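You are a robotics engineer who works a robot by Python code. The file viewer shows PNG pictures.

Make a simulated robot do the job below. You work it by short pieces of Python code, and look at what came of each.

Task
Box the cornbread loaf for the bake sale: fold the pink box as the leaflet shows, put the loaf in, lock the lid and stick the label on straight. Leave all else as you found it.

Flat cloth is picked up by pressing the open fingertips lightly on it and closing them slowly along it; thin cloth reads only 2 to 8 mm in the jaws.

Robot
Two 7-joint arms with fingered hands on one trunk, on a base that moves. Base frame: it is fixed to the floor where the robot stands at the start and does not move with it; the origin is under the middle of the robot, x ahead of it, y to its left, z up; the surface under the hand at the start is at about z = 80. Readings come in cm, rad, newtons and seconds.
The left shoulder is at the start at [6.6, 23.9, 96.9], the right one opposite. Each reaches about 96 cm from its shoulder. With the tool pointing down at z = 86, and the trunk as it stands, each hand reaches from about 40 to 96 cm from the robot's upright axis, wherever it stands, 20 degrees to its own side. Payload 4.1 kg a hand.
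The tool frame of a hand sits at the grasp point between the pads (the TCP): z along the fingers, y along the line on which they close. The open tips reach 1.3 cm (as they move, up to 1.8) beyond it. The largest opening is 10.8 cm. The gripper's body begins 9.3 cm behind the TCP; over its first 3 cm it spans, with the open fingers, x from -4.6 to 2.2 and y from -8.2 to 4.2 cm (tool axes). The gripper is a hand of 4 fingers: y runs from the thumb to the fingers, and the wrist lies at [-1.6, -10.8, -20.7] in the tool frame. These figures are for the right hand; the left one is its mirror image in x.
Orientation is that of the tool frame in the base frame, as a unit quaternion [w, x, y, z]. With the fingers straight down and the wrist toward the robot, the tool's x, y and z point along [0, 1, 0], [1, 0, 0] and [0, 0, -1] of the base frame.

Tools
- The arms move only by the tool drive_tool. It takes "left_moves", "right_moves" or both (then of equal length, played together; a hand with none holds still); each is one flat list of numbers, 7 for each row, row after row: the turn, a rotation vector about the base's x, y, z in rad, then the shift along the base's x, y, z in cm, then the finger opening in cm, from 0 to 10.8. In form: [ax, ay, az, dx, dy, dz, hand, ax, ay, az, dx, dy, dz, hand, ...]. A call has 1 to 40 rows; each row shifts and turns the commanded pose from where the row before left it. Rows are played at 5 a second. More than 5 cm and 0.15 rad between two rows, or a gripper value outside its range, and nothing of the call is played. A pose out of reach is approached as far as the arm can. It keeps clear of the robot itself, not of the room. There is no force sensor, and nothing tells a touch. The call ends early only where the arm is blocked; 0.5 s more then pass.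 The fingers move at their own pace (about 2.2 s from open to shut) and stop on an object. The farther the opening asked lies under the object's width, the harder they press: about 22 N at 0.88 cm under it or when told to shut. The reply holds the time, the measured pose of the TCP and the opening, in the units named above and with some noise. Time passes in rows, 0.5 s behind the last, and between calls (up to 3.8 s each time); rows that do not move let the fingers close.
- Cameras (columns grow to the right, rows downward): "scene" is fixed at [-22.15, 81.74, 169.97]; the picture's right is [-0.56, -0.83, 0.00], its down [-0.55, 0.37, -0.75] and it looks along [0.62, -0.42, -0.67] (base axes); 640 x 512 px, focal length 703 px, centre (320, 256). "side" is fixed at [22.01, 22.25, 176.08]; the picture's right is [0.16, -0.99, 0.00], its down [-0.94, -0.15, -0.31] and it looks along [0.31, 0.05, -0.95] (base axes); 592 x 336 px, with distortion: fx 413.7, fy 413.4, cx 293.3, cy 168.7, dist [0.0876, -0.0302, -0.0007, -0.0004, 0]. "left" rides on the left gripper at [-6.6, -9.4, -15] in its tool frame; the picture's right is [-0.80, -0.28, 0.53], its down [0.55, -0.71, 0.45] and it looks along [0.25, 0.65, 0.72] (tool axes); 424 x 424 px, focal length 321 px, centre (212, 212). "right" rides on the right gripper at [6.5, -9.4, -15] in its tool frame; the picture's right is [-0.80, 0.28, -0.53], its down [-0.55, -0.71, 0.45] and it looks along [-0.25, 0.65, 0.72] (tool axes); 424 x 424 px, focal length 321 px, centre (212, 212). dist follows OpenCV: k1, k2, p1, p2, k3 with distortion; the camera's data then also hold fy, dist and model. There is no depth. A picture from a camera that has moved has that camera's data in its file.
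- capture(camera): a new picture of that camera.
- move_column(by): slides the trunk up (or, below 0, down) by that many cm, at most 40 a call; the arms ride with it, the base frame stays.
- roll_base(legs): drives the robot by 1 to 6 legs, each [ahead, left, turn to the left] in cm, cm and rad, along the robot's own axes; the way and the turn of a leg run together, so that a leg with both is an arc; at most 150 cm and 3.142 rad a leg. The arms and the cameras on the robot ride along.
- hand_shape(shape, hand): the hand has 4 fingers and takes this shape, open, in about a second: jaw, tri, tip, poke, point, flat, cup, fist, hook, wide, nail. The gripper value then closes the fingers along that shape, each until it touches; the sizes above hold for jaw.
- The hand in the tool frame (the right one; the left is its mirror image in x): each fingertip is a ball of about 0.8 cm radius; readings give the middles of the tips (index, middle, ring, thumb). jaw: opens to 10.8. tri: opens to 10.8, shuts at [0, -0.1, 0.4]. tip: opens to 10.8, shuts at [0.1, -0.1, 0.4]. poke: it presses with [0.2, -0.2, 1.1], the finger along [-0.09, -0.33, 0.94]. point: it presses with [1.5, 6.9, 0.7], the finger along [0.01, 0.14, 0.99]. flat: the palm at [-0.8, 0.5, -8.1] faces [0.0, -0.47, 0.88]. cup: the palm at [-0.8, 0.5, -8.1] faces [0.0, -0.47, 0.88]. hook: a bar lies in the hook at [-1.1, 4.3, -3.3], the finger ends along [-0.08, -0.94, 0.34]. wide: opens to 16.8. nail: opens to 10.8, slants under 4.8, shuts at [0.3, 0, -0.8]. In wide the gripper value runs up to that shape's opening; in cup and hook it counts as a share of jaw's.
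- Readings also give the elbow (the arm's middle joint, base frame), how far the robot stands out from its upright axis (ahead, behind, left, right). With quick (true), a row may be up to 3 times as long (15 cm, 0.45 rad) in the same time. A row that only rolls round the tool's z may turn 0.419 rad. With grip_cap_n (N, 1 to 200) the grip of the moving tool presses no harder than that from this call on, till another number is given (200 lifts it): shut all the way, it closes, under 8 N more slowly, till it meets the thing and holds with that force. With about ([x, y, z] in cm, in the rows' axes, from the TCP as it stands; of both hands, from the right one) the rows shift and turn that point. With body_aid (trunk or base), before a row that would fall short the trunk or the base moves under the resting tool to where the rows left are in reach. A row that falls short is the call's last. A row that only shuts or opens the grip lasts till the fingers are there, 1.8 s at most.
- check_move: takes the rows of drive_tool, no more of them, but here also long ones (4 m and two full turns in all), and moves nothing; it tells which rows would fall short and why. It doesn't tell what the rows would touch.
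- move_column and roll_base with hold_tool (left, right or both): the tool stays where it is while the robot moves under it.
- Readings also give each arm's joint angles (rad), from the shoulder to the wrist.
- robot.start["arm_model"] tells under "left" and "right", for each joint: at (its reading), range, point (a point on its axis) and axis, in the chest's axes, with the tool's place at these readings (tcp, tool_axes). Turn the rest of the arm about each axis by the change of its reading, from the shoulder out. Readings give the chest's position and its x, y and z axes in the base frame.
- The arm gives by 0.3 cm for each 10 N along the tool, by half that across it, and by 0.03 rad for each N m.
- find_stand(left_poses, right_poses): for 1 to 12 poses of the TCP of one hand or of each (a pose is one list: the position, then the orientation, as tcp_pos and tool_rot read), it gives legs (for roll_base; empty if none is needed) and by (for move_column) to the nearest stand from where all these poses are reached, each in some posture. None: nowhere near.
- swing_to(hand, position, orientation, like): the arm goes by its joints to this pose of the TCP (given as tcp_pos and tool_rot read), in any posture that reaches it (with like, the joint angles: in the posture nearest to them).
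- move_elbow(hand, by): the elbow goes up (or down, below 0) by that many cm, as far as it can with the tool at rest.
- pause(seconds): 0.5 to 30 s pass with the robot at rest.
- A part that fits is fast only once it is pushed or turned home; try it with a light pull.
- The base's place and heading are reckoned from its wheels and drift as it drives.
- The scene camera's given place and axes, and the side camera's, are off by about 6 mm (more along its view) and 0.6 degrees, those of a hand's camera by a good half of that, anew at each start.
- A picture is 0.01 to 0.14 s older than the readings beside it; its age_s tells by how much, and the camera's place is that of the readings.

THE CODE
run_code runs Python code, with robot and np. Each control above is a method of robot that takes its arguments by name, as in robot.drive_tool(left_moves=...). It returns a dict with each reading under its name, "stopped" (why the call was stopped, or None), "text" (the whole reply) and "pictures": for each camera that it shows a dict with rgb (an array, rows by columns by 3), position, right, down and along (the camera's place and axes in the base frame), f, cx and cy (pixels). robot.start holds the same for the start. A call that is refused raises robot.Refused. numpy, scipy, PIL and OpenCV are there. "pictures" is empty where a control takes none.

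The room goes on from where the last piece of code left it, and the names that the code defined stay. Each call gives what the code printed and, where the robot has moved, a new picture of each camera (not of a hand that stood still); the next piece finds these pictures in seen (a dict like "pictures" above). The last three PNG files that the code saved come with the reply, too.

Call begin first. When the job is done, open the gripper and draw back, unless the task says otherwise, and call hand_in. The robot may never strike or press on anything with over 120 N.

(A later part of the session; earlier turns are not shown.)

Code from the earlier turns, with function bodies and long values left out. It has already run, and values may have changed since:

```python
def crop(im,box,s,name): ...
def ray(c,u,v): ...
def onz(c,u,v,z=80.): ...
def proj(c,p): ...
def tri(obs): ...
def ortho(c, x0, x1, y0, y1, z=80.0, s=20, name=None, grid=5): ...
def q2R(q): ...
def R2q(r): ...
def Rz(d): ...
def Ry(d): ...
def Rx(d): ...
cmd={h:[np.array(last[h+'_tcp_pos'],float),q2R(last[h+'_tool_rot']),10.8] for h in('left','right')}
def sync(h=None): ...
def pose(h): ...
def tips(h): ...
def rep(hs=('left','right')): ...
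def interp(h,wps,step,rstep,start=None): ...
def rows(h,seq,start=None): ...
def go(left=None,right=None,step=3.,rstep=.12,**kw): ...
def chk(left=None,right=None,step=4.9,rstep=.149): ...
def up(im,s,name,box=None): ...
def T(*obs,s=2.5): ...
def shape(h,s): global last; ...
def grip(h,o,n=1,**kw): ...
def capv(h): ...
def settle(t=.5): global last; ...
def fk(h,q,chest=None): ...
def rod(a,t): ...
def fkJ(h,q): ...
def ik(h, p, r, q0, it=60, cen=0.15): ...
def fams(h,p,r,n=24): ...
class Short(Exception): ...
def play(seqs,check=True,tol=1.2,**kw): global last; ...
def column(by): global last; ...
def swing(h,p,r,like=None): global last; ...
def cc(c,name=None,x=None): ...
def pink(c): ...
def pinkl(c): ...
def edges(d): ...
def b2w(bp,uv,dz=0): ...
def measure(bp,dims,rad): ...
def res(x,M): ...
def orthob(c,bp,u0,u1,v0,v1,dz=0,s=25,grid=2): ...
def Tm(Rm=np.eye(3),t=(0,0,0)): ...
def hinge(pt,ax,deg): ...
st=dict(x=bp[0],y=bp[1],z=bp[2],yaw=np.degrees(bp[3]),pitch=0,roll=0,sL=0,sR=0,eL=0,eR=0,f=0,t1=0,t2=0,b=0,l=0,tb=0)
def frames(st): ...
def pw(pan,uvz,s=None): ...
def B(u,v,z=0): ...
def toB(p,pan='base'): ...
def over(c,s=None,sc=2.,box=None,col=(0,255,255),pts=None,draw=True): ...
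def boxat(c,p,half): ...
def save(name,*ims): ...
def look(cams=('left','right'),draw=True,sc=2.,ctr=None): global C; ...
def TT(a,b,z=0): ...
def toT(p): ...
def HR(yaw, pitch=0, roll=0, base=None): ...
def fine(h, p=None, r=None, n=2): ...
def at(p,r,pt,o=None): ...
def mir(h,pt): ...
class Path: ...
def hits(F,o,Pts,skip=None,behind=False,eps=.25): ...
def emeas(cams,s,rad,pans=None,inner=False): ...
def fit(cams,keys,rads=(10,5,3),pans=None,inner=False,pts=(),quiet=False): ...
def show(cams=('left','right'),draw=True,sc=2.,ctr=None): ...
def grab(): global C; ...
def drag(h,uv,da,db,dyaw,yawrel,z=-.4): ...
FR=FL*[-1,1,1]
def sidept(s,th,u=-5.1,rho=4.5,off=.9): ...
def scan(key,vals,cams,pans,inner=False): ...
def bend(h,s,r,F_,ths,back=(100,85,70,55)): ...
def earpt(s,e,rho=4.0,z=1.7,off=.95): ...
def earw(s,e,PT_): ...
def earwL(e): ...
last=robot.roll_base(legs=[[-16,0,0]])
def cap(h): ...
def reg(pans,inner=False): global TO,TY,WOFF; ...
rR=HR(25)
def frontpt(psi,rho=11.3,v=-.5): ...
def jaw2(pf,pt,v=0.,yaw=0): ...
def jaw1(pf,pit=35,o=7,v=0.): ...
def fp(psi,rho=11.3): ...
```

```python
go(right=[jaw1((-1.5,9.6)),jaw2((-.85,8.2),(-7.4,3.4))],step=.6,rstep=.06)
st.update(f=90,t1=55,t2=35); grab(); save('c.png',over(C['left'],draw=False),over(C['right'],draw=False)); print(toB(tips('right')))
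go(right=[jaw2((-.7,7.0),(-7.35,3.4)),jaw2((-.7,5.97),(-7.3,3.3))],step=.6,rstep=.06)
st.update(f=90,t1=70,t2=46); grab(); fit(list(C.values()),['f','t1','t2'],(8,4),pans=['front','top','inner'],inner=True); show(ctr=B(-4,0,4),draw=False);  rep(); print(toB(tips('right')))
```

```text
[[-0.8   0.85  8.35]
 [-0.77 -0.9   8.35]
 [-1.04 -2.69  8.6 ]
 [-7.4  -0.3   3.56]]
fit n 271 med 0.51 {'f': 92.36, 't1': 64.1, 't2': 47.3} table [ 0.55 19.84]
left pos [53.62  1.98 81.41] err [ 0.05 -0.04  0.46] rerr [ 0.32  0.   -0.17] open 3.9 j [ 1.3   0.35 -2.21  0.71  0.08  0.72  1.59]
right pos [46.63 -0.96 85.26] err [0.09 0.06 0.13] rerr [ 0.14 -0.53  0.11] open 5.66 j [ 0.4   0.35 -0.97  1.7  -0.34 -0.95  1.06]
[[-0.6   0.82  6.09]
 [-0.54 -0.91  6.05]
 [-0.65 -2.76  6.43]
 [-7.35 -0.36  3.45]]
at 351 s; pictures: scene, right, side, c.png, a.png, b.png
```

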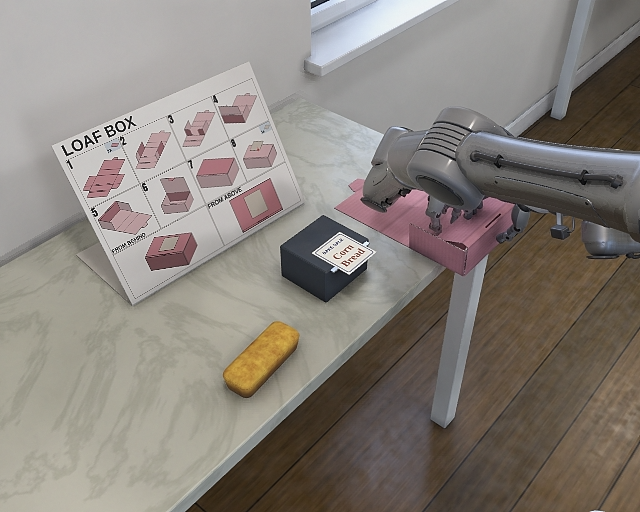

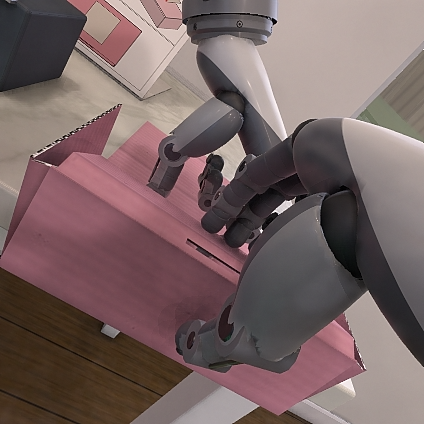

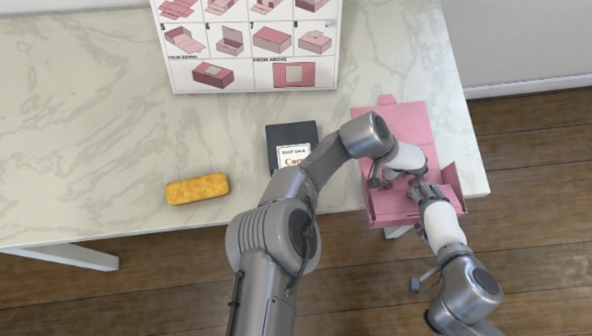

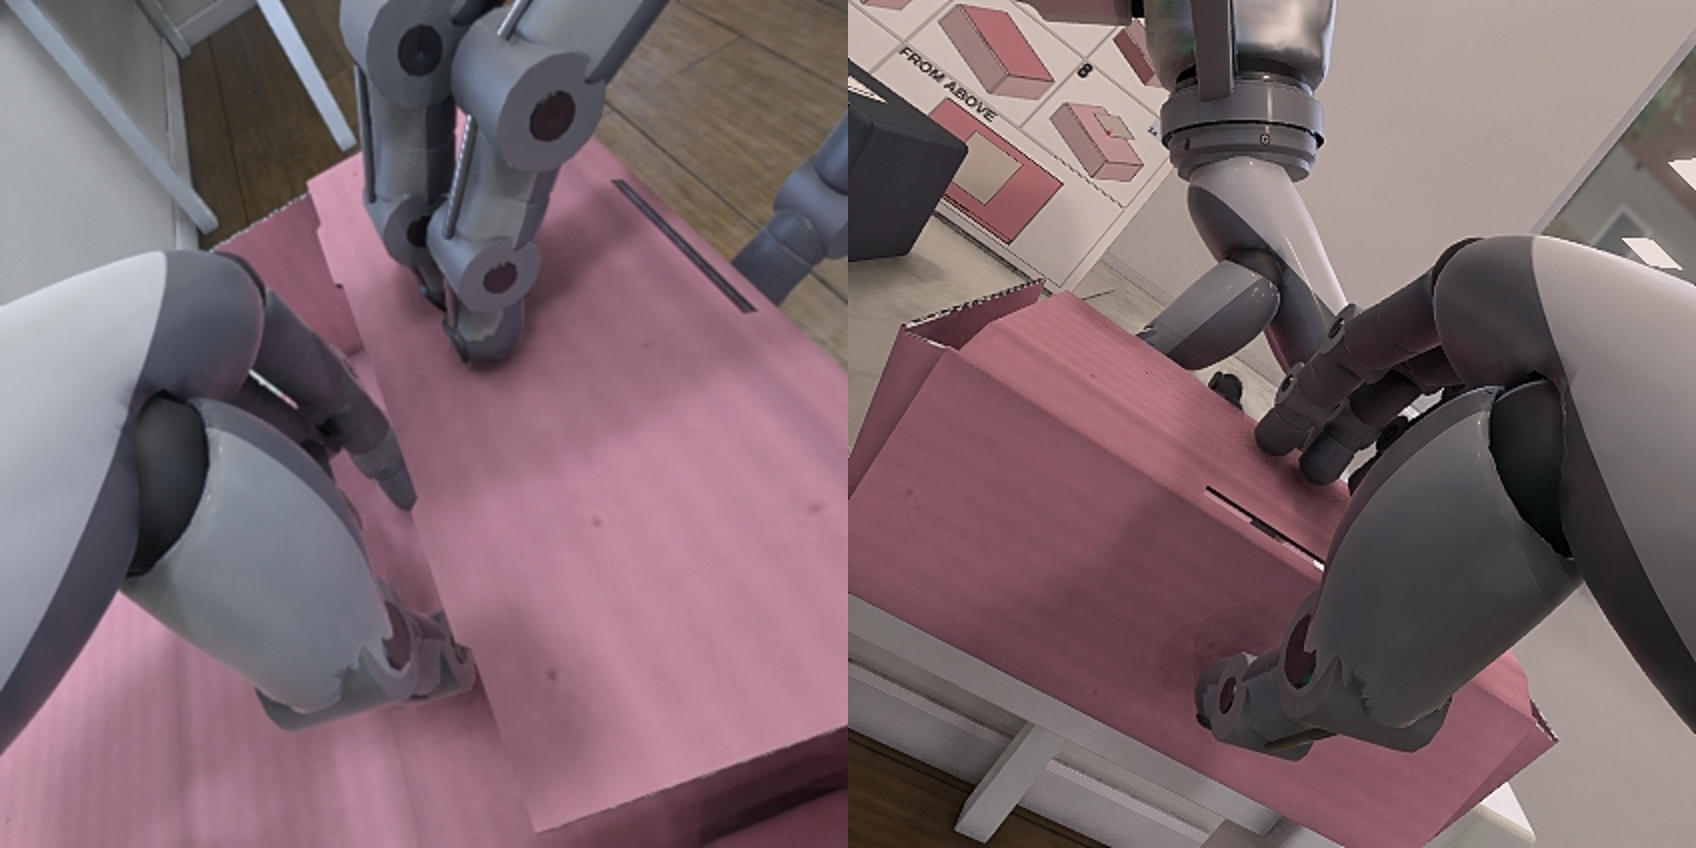

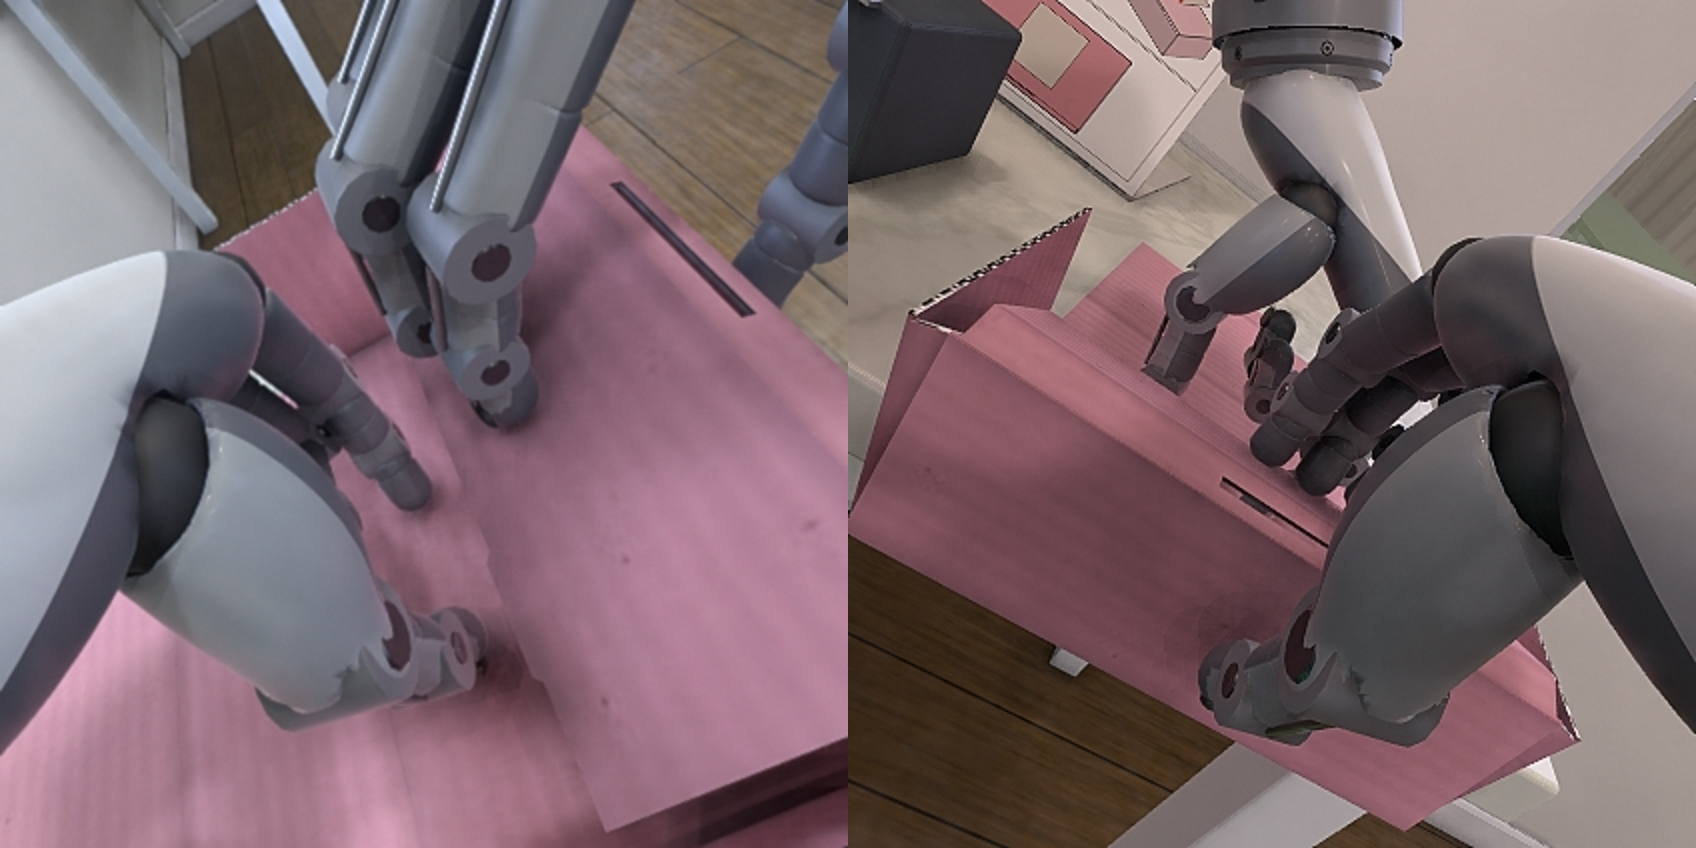

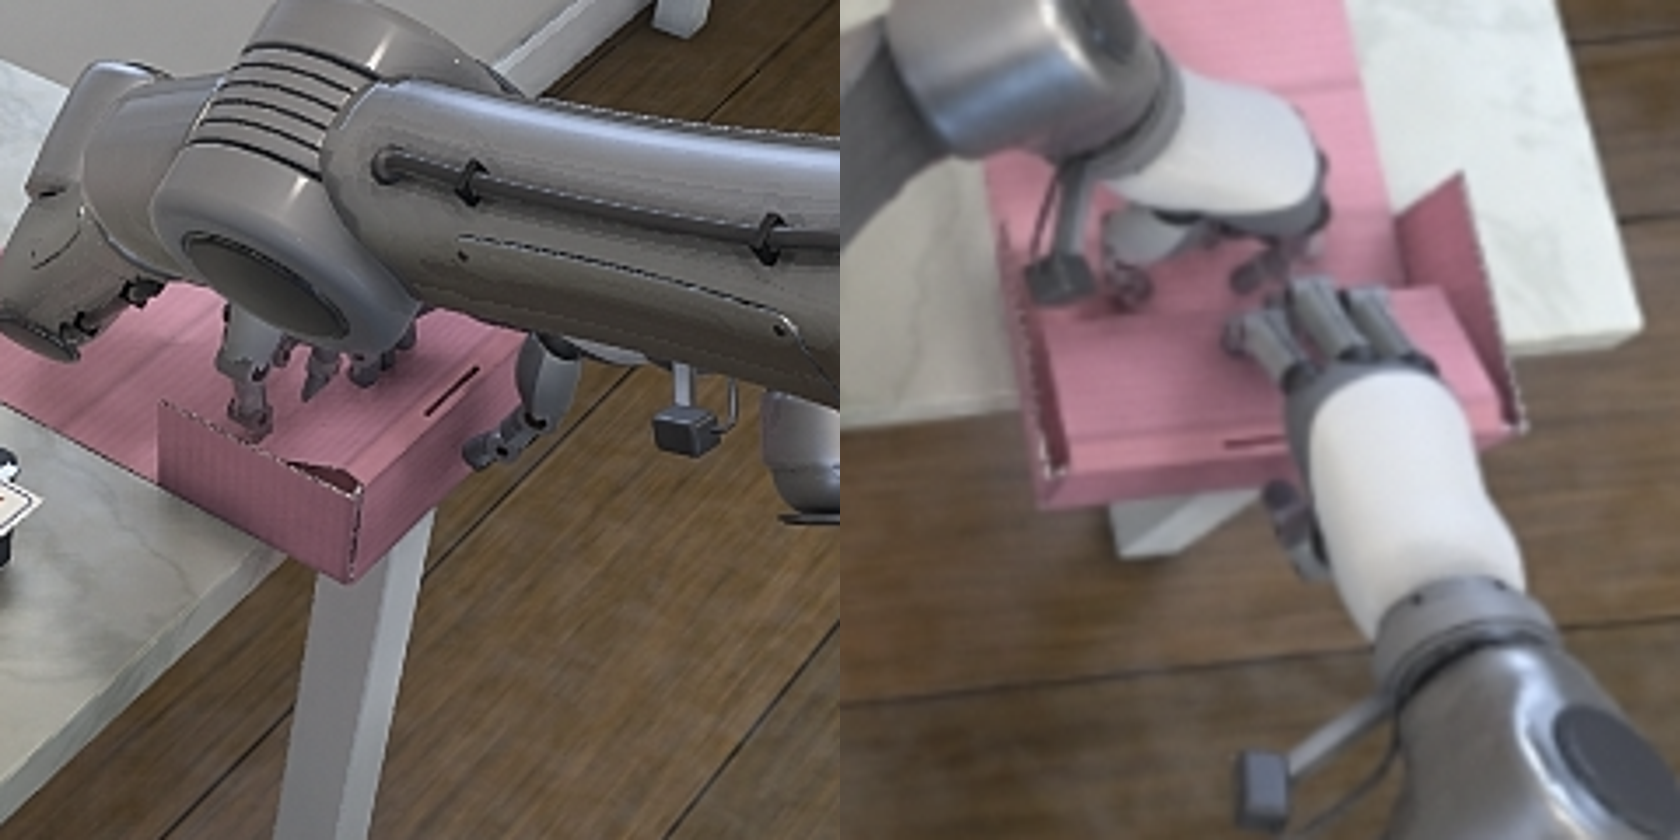

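```python
go(right=[jaw2((-1.2,4.6),(-7.3,3.1)),jaw2((-1.7,3.8),(-7.3,2.9)),jaw2((-2.25,3.25),(-7.3,2.8))],step=.4,rstep=.05)
grab(); save('c.png',over(C['left'],draw=False),over(C['right'],draw=False)); print(toB(tips('right')))
go(right=[jaw2((-2.7,2.9),(-7.3,2.7)),jaw2((-3.15,2.7),(-7.3,2.65))],step=.3,rstep=.05)
st.update(f=90,t1=85,t2=83); grab(); fit(list(C.values()),['f','t1','t2'],(8,4),pans=['front','top','inner'],inner=True); show(ctr=B(-4,0,4),draw=False);  rep(); print(toB(tips('right')))
```

```text
[[-2.48  0.92  3.13]
 [-2.41 -0.84  3.35]
 [-2.39 -2.66  3.58]
 [-6.74  0.08  2.91]]
fit n 258 med 0.75 {'f': 91.74, 't1': 76.45, 't2': 91.77} table [ 0.55 19.84]
left pos [53.63  1.98 81.41] err [ 0.06 -0.04  0.46] rerr [ 0.32  0.   -0.17] open 3.9 j [ 1.3   0.36 -2.2   0.72  0.08  0.72  1.59]
right pos [45.46 -1.35 83.21] err [-0.02 -0.03  0.02] rerr [-0.35 -0.5  -0.05] open 2.77 j [ 0.55  0.34 -0.98  1.7   0.13 -1.25  0.91]
[[-3.55  0.77  2.81]
 [-3.22 -1.07  2.79]
 [-3.42 -2.68  3.07]
 [-6.86  0.03  2.81]]
at 354 s; pictures: scene, right, side, c.png, a.png, b.png
```

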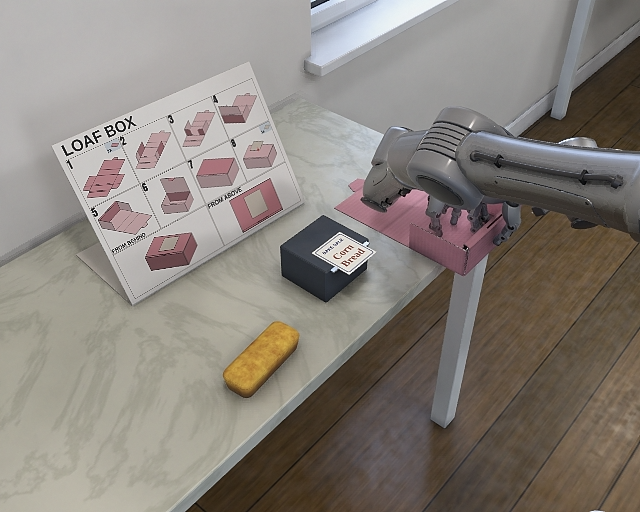

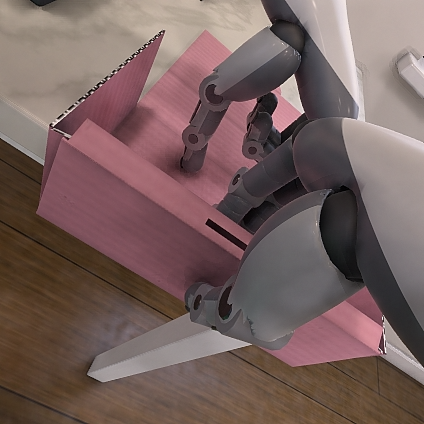

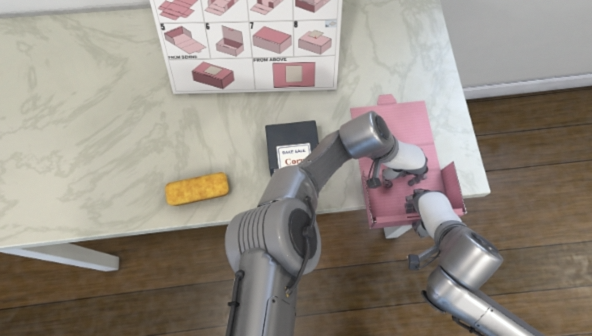

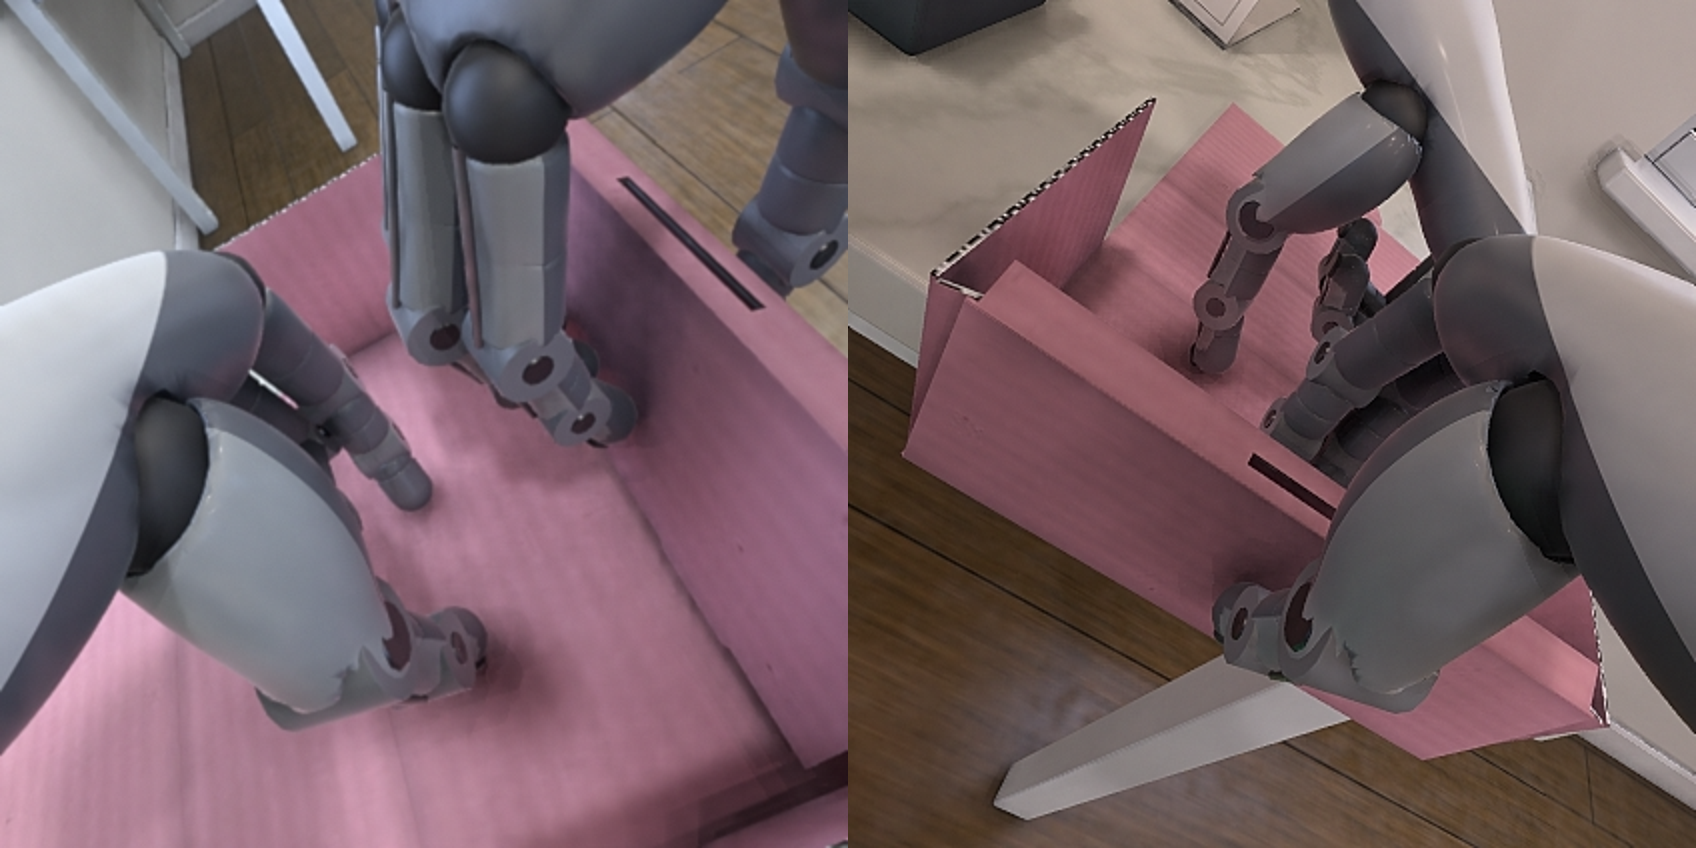

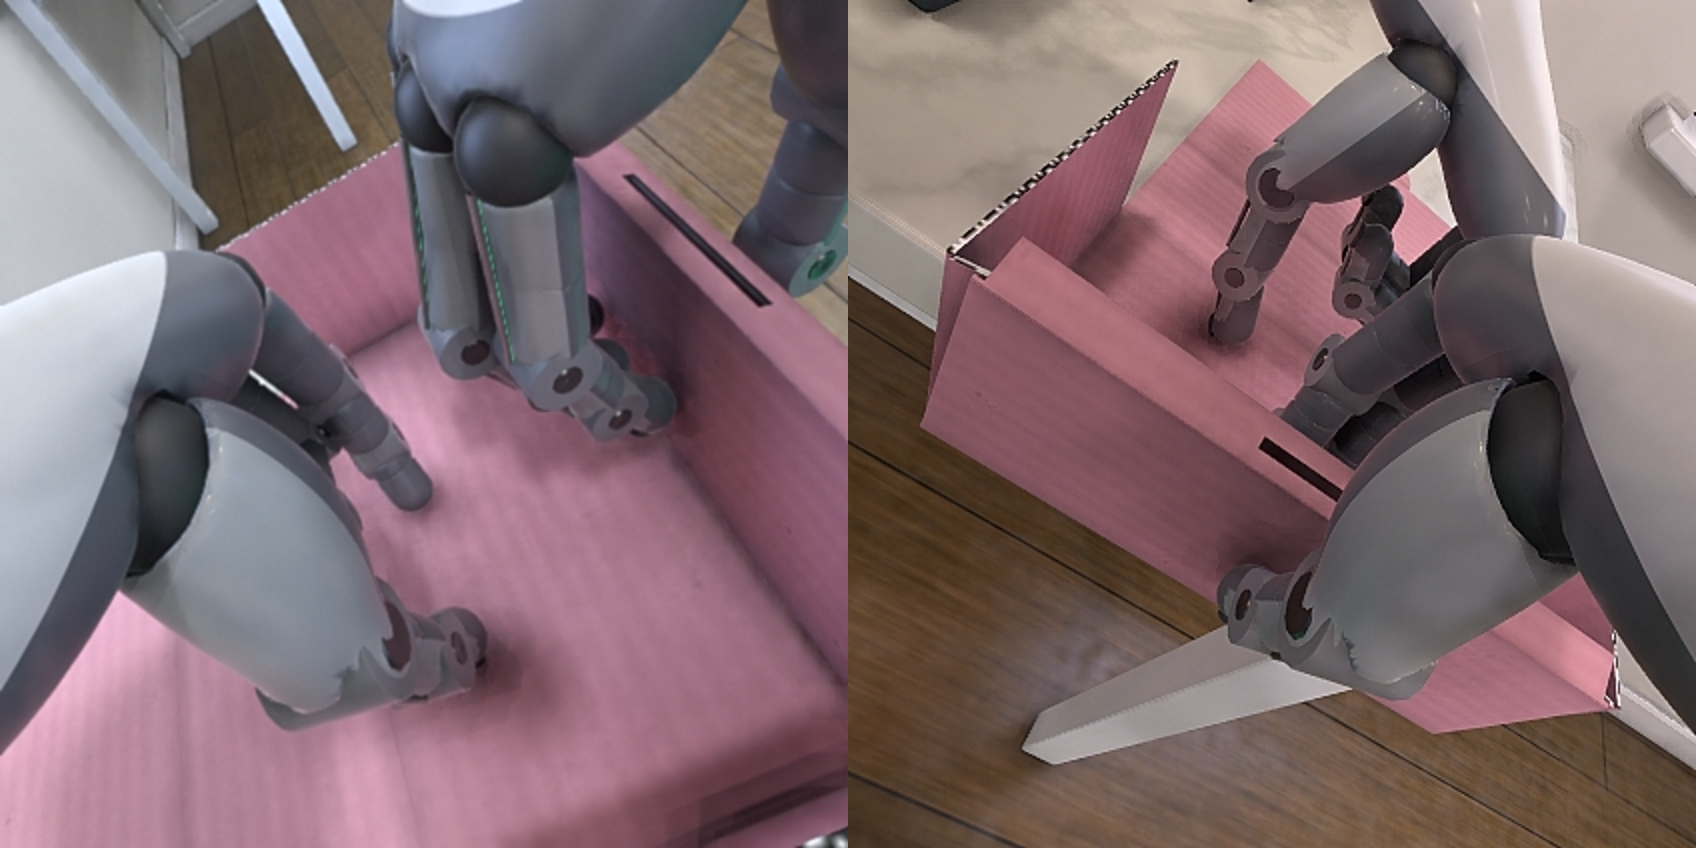

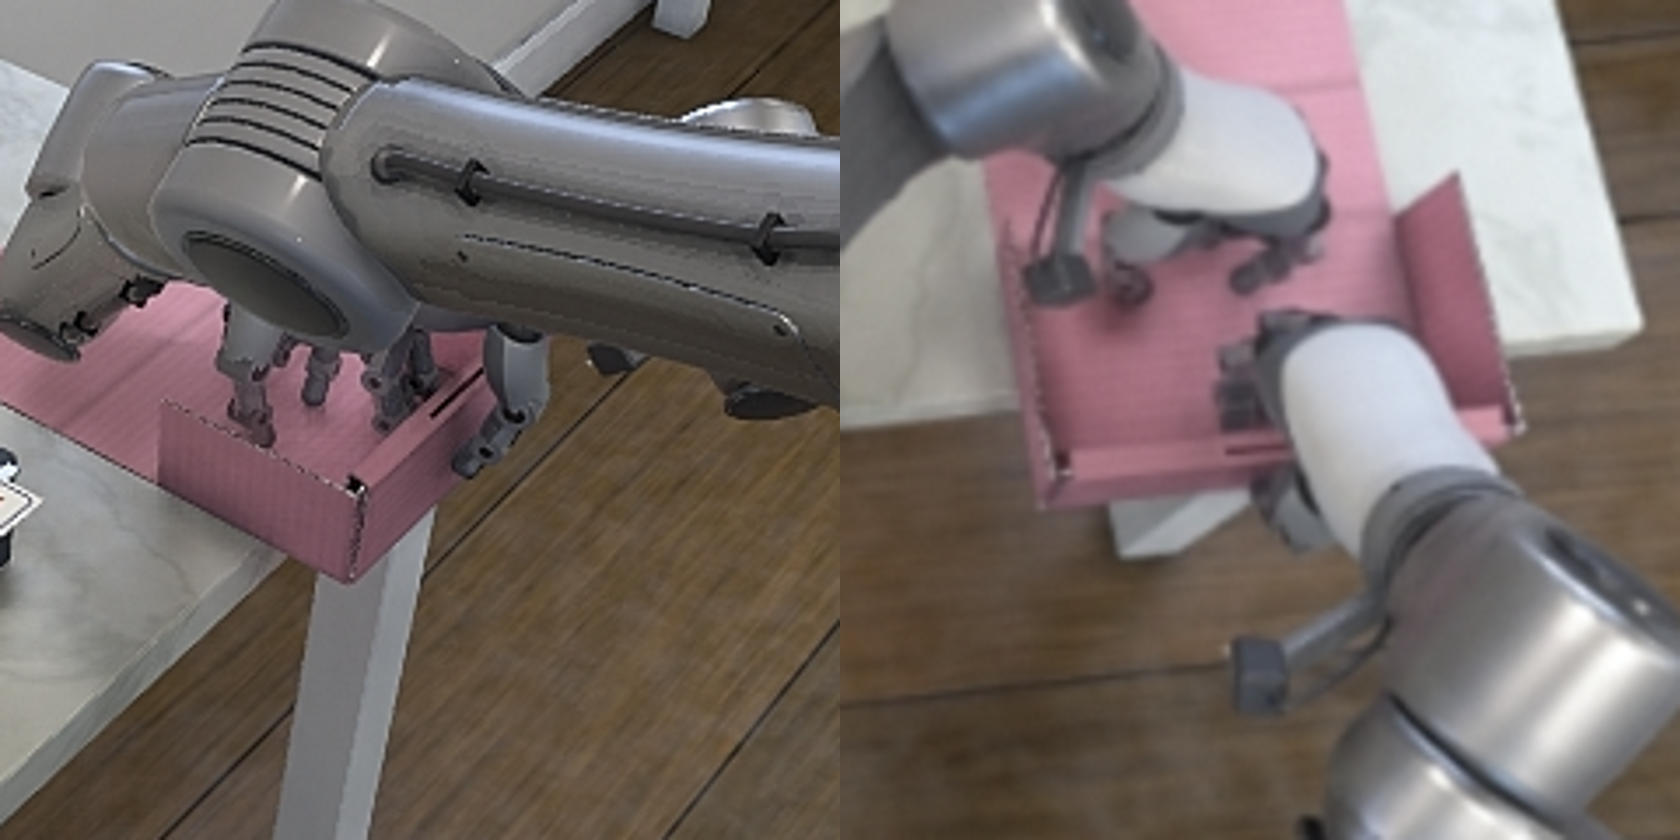

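```python
go(right=[jaw2((-3.55,2.6),(-7.3,2.6)),jaw2((-3.95,2.5),(-7.3,2.5))],step=.2,rstep=.05); settle()
grab(); print(toB(tips('right')),last['right_opening'])
st.update(f=90,t1=82,t2=96); fit(list(C.values()),['f','t1','t2'],(6,4),pans=['front','top','inner'],inner=True); show(ctr=B(-4,0,4),draw=False); save('c.png',over(C['left']),over(C['right']))
```

```text
[[-3.96  0.83  2.58]
 [-3.7  -1.03  2.59]
 [-4.25 -2.71  2.93]
 [-7.19 -0.03  2.58]] 1.78
fit n 206 med 0.46 {'f': 82.07, 't1': 103.94, 't2': 76.14} table [ 0.55 19.84]
at 357 s; pictures: scene, right, side, a.png, b.png, c.png
```

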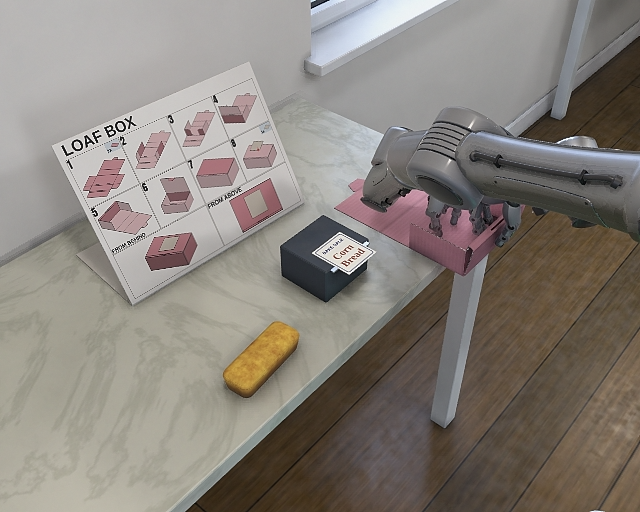

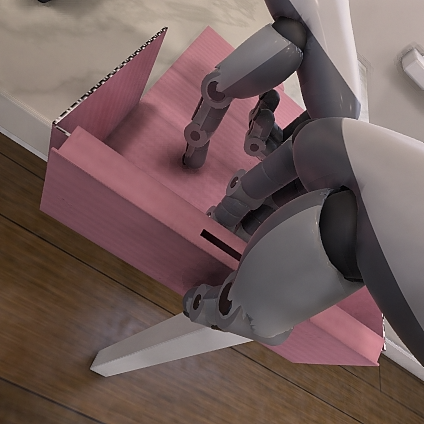

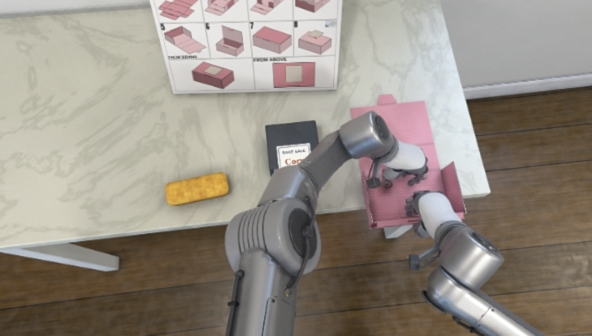

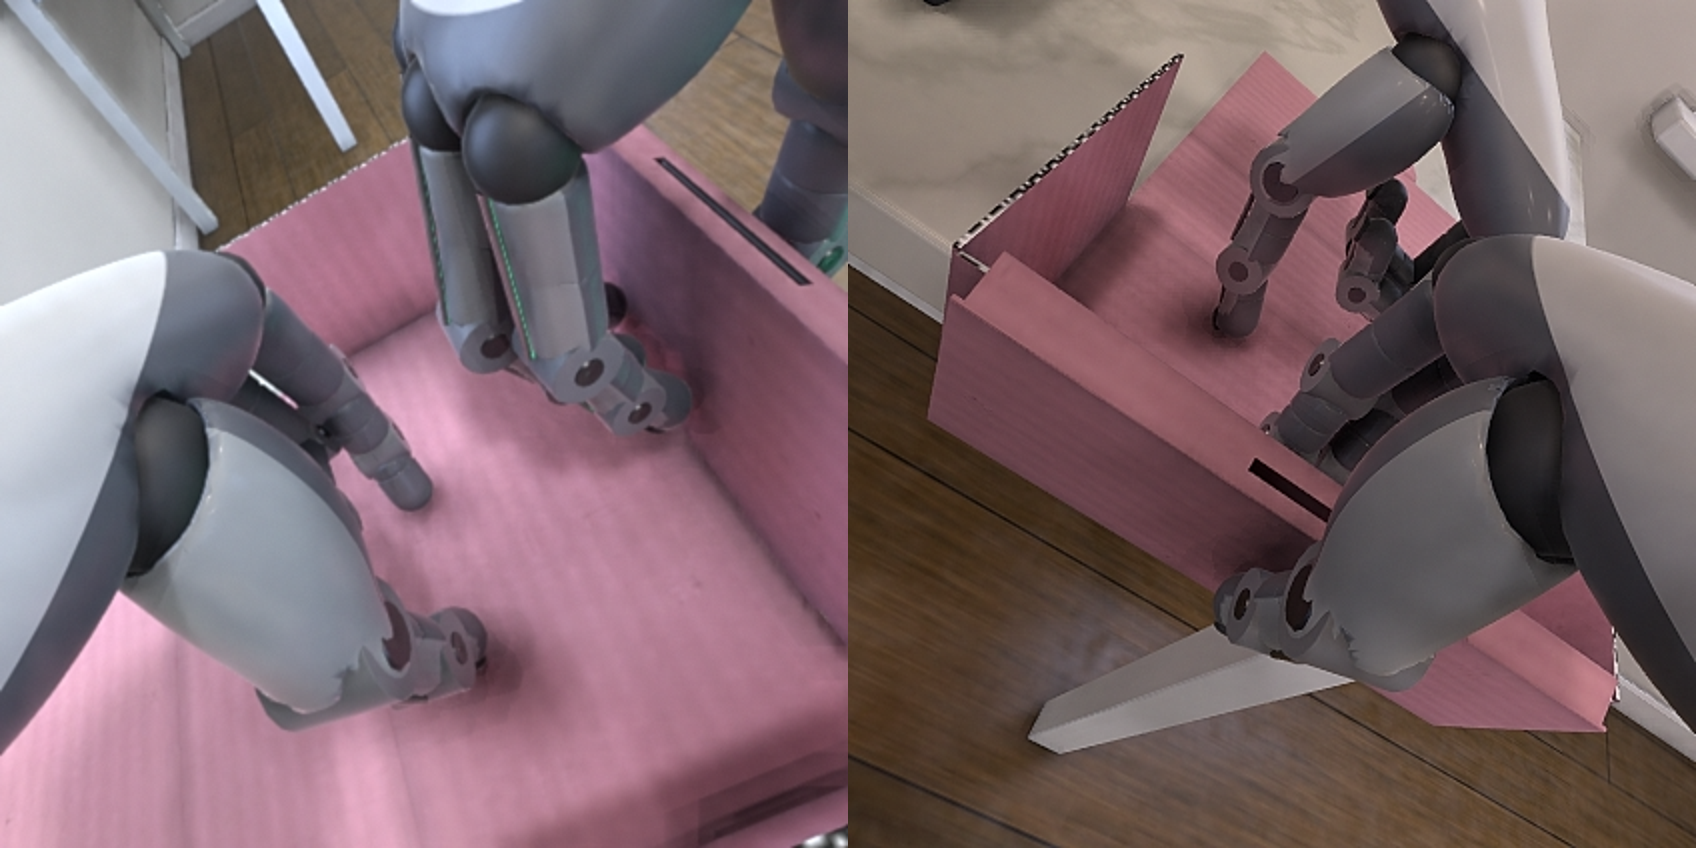

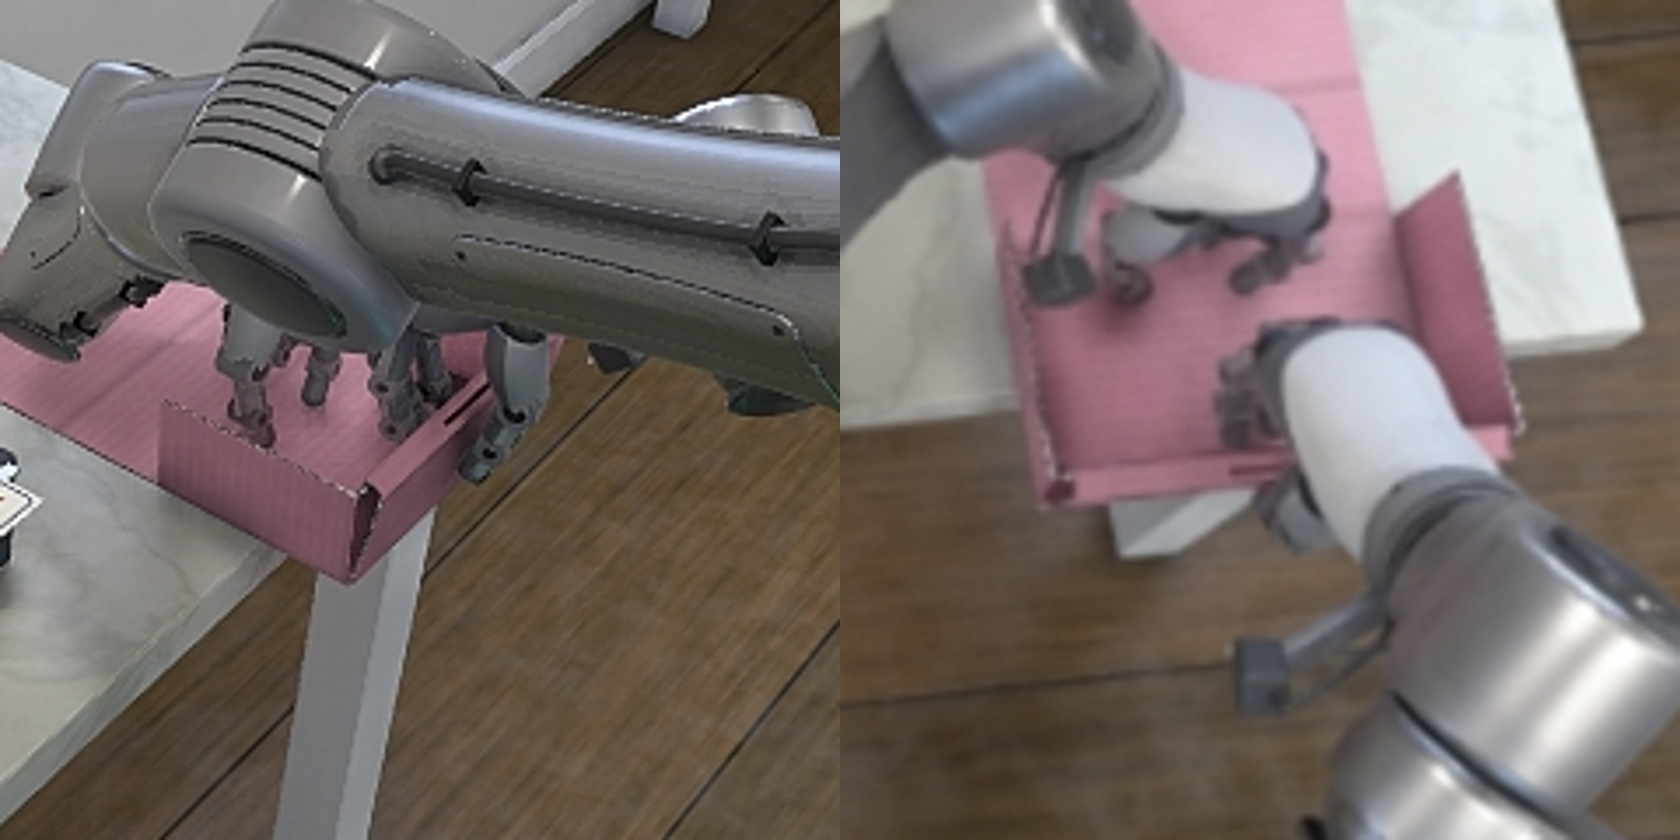

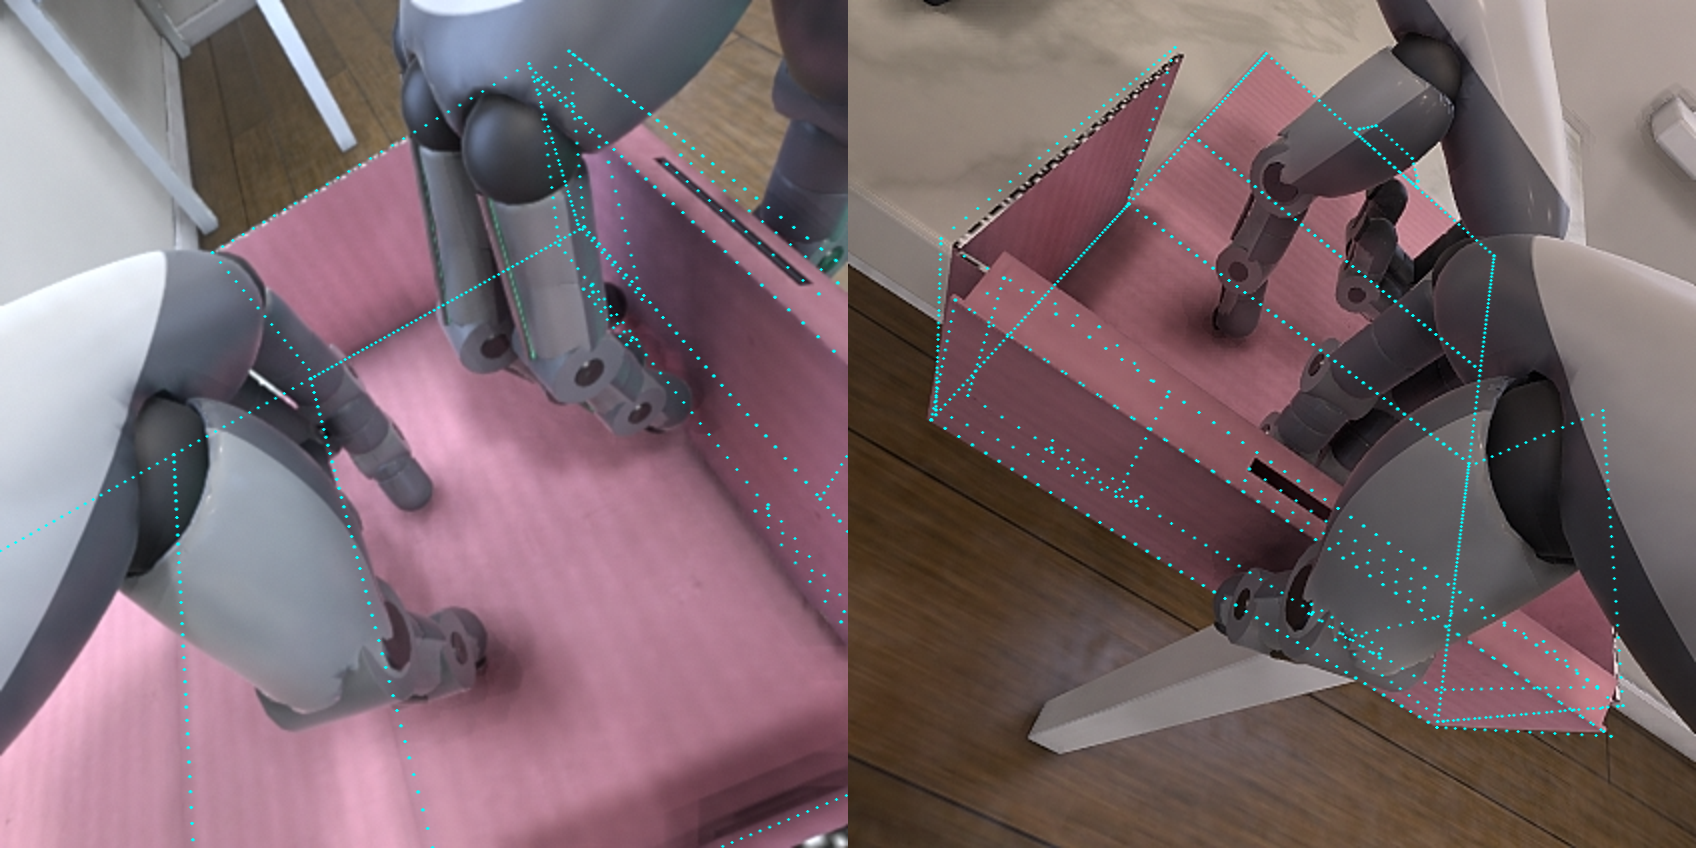

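```python
def avg(h,n=4):
    cs=[cap(h) for i in range(n)]; c=cs[0]; c['rgb']=np.mean([x['rgb'] for x in cs],0).astype(np.uint8); return c
def enh(im,lo=1,hi=99):
    a,b=np.percentile(im,[lo,hi]); return np.clip((im.astype(float)-a)/(b-a)*255,0,255).astype(np.uint8)
c=avg('left'); bx=(300,180,424,380)
save('a.png',enh(over(c,sc=5,box=bx,draw=False)),over(c,sc=5,box=bx))
print(toB(onz(c,380,280,80.17)),toB(onz(c,420,322,80.17)))
```

```text
[-4.07  4.63  0.  ] [-4.4   7.05  0.  ]
at 357 s; pictures: a.png
```

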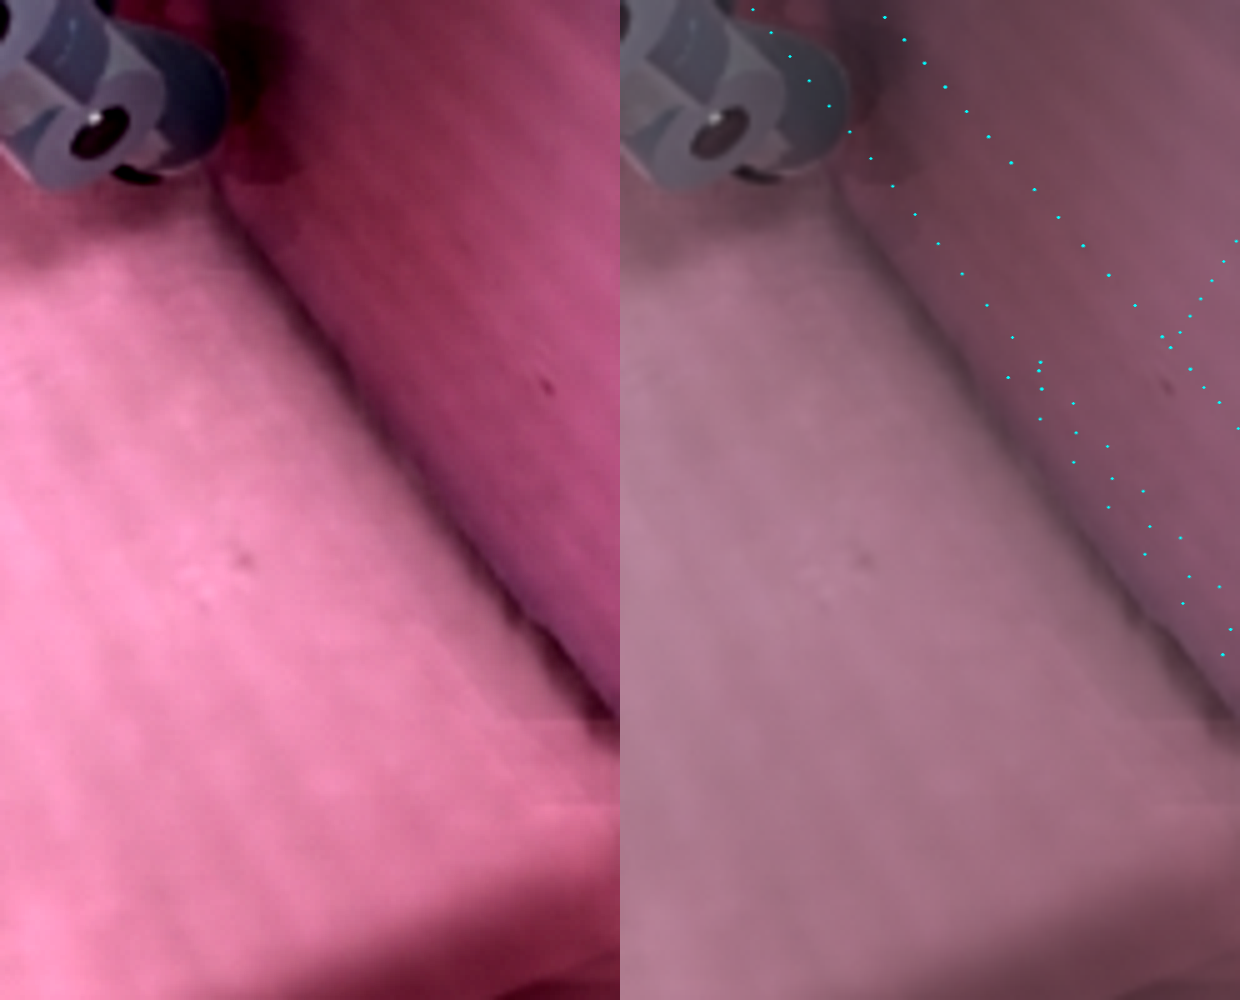

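```python
go(right=[jaw2((-3.98,2.1),(-6.95,2.7)),jaw2((-4.05,1.8),(-6.75,2.85))],step=.15,rstep=.04,grip_cap_n=12); settle()
print(cmd['right'][2],toB(tips('right')),last['right_opening'],pose('right')[0]-cmd['right'][0])
grab(); st.update(f=89,t1=91,t2=88); fit(list(C.values()),['f','t1','t2'],(6,4),pans=['front','top','inner'],inner=True); show(ctr=B(-4,0,4),draw=False)
c=avg('left'); save('c.png',enh(over(c,sc=5,box=bx,draw=False)),over(c,sc=5,box=bx))
```

```text
1.396981187374195 [[-4.15  0.98  1.78]
 [-4.04 -0.9   1.75]
 [-4.08 -2.62  2.21]
 [-7.05  0.11  2.98]] 1.51 [-0.11  0.08 -0.01]
fit n 240 med 0.70 {'f': 92.23, 't1': 79.07, 't2': 98.09} table [ 0.55 19.84]
at 360 s; pictures: scene, right, side, a.png, b.png, c.png
```

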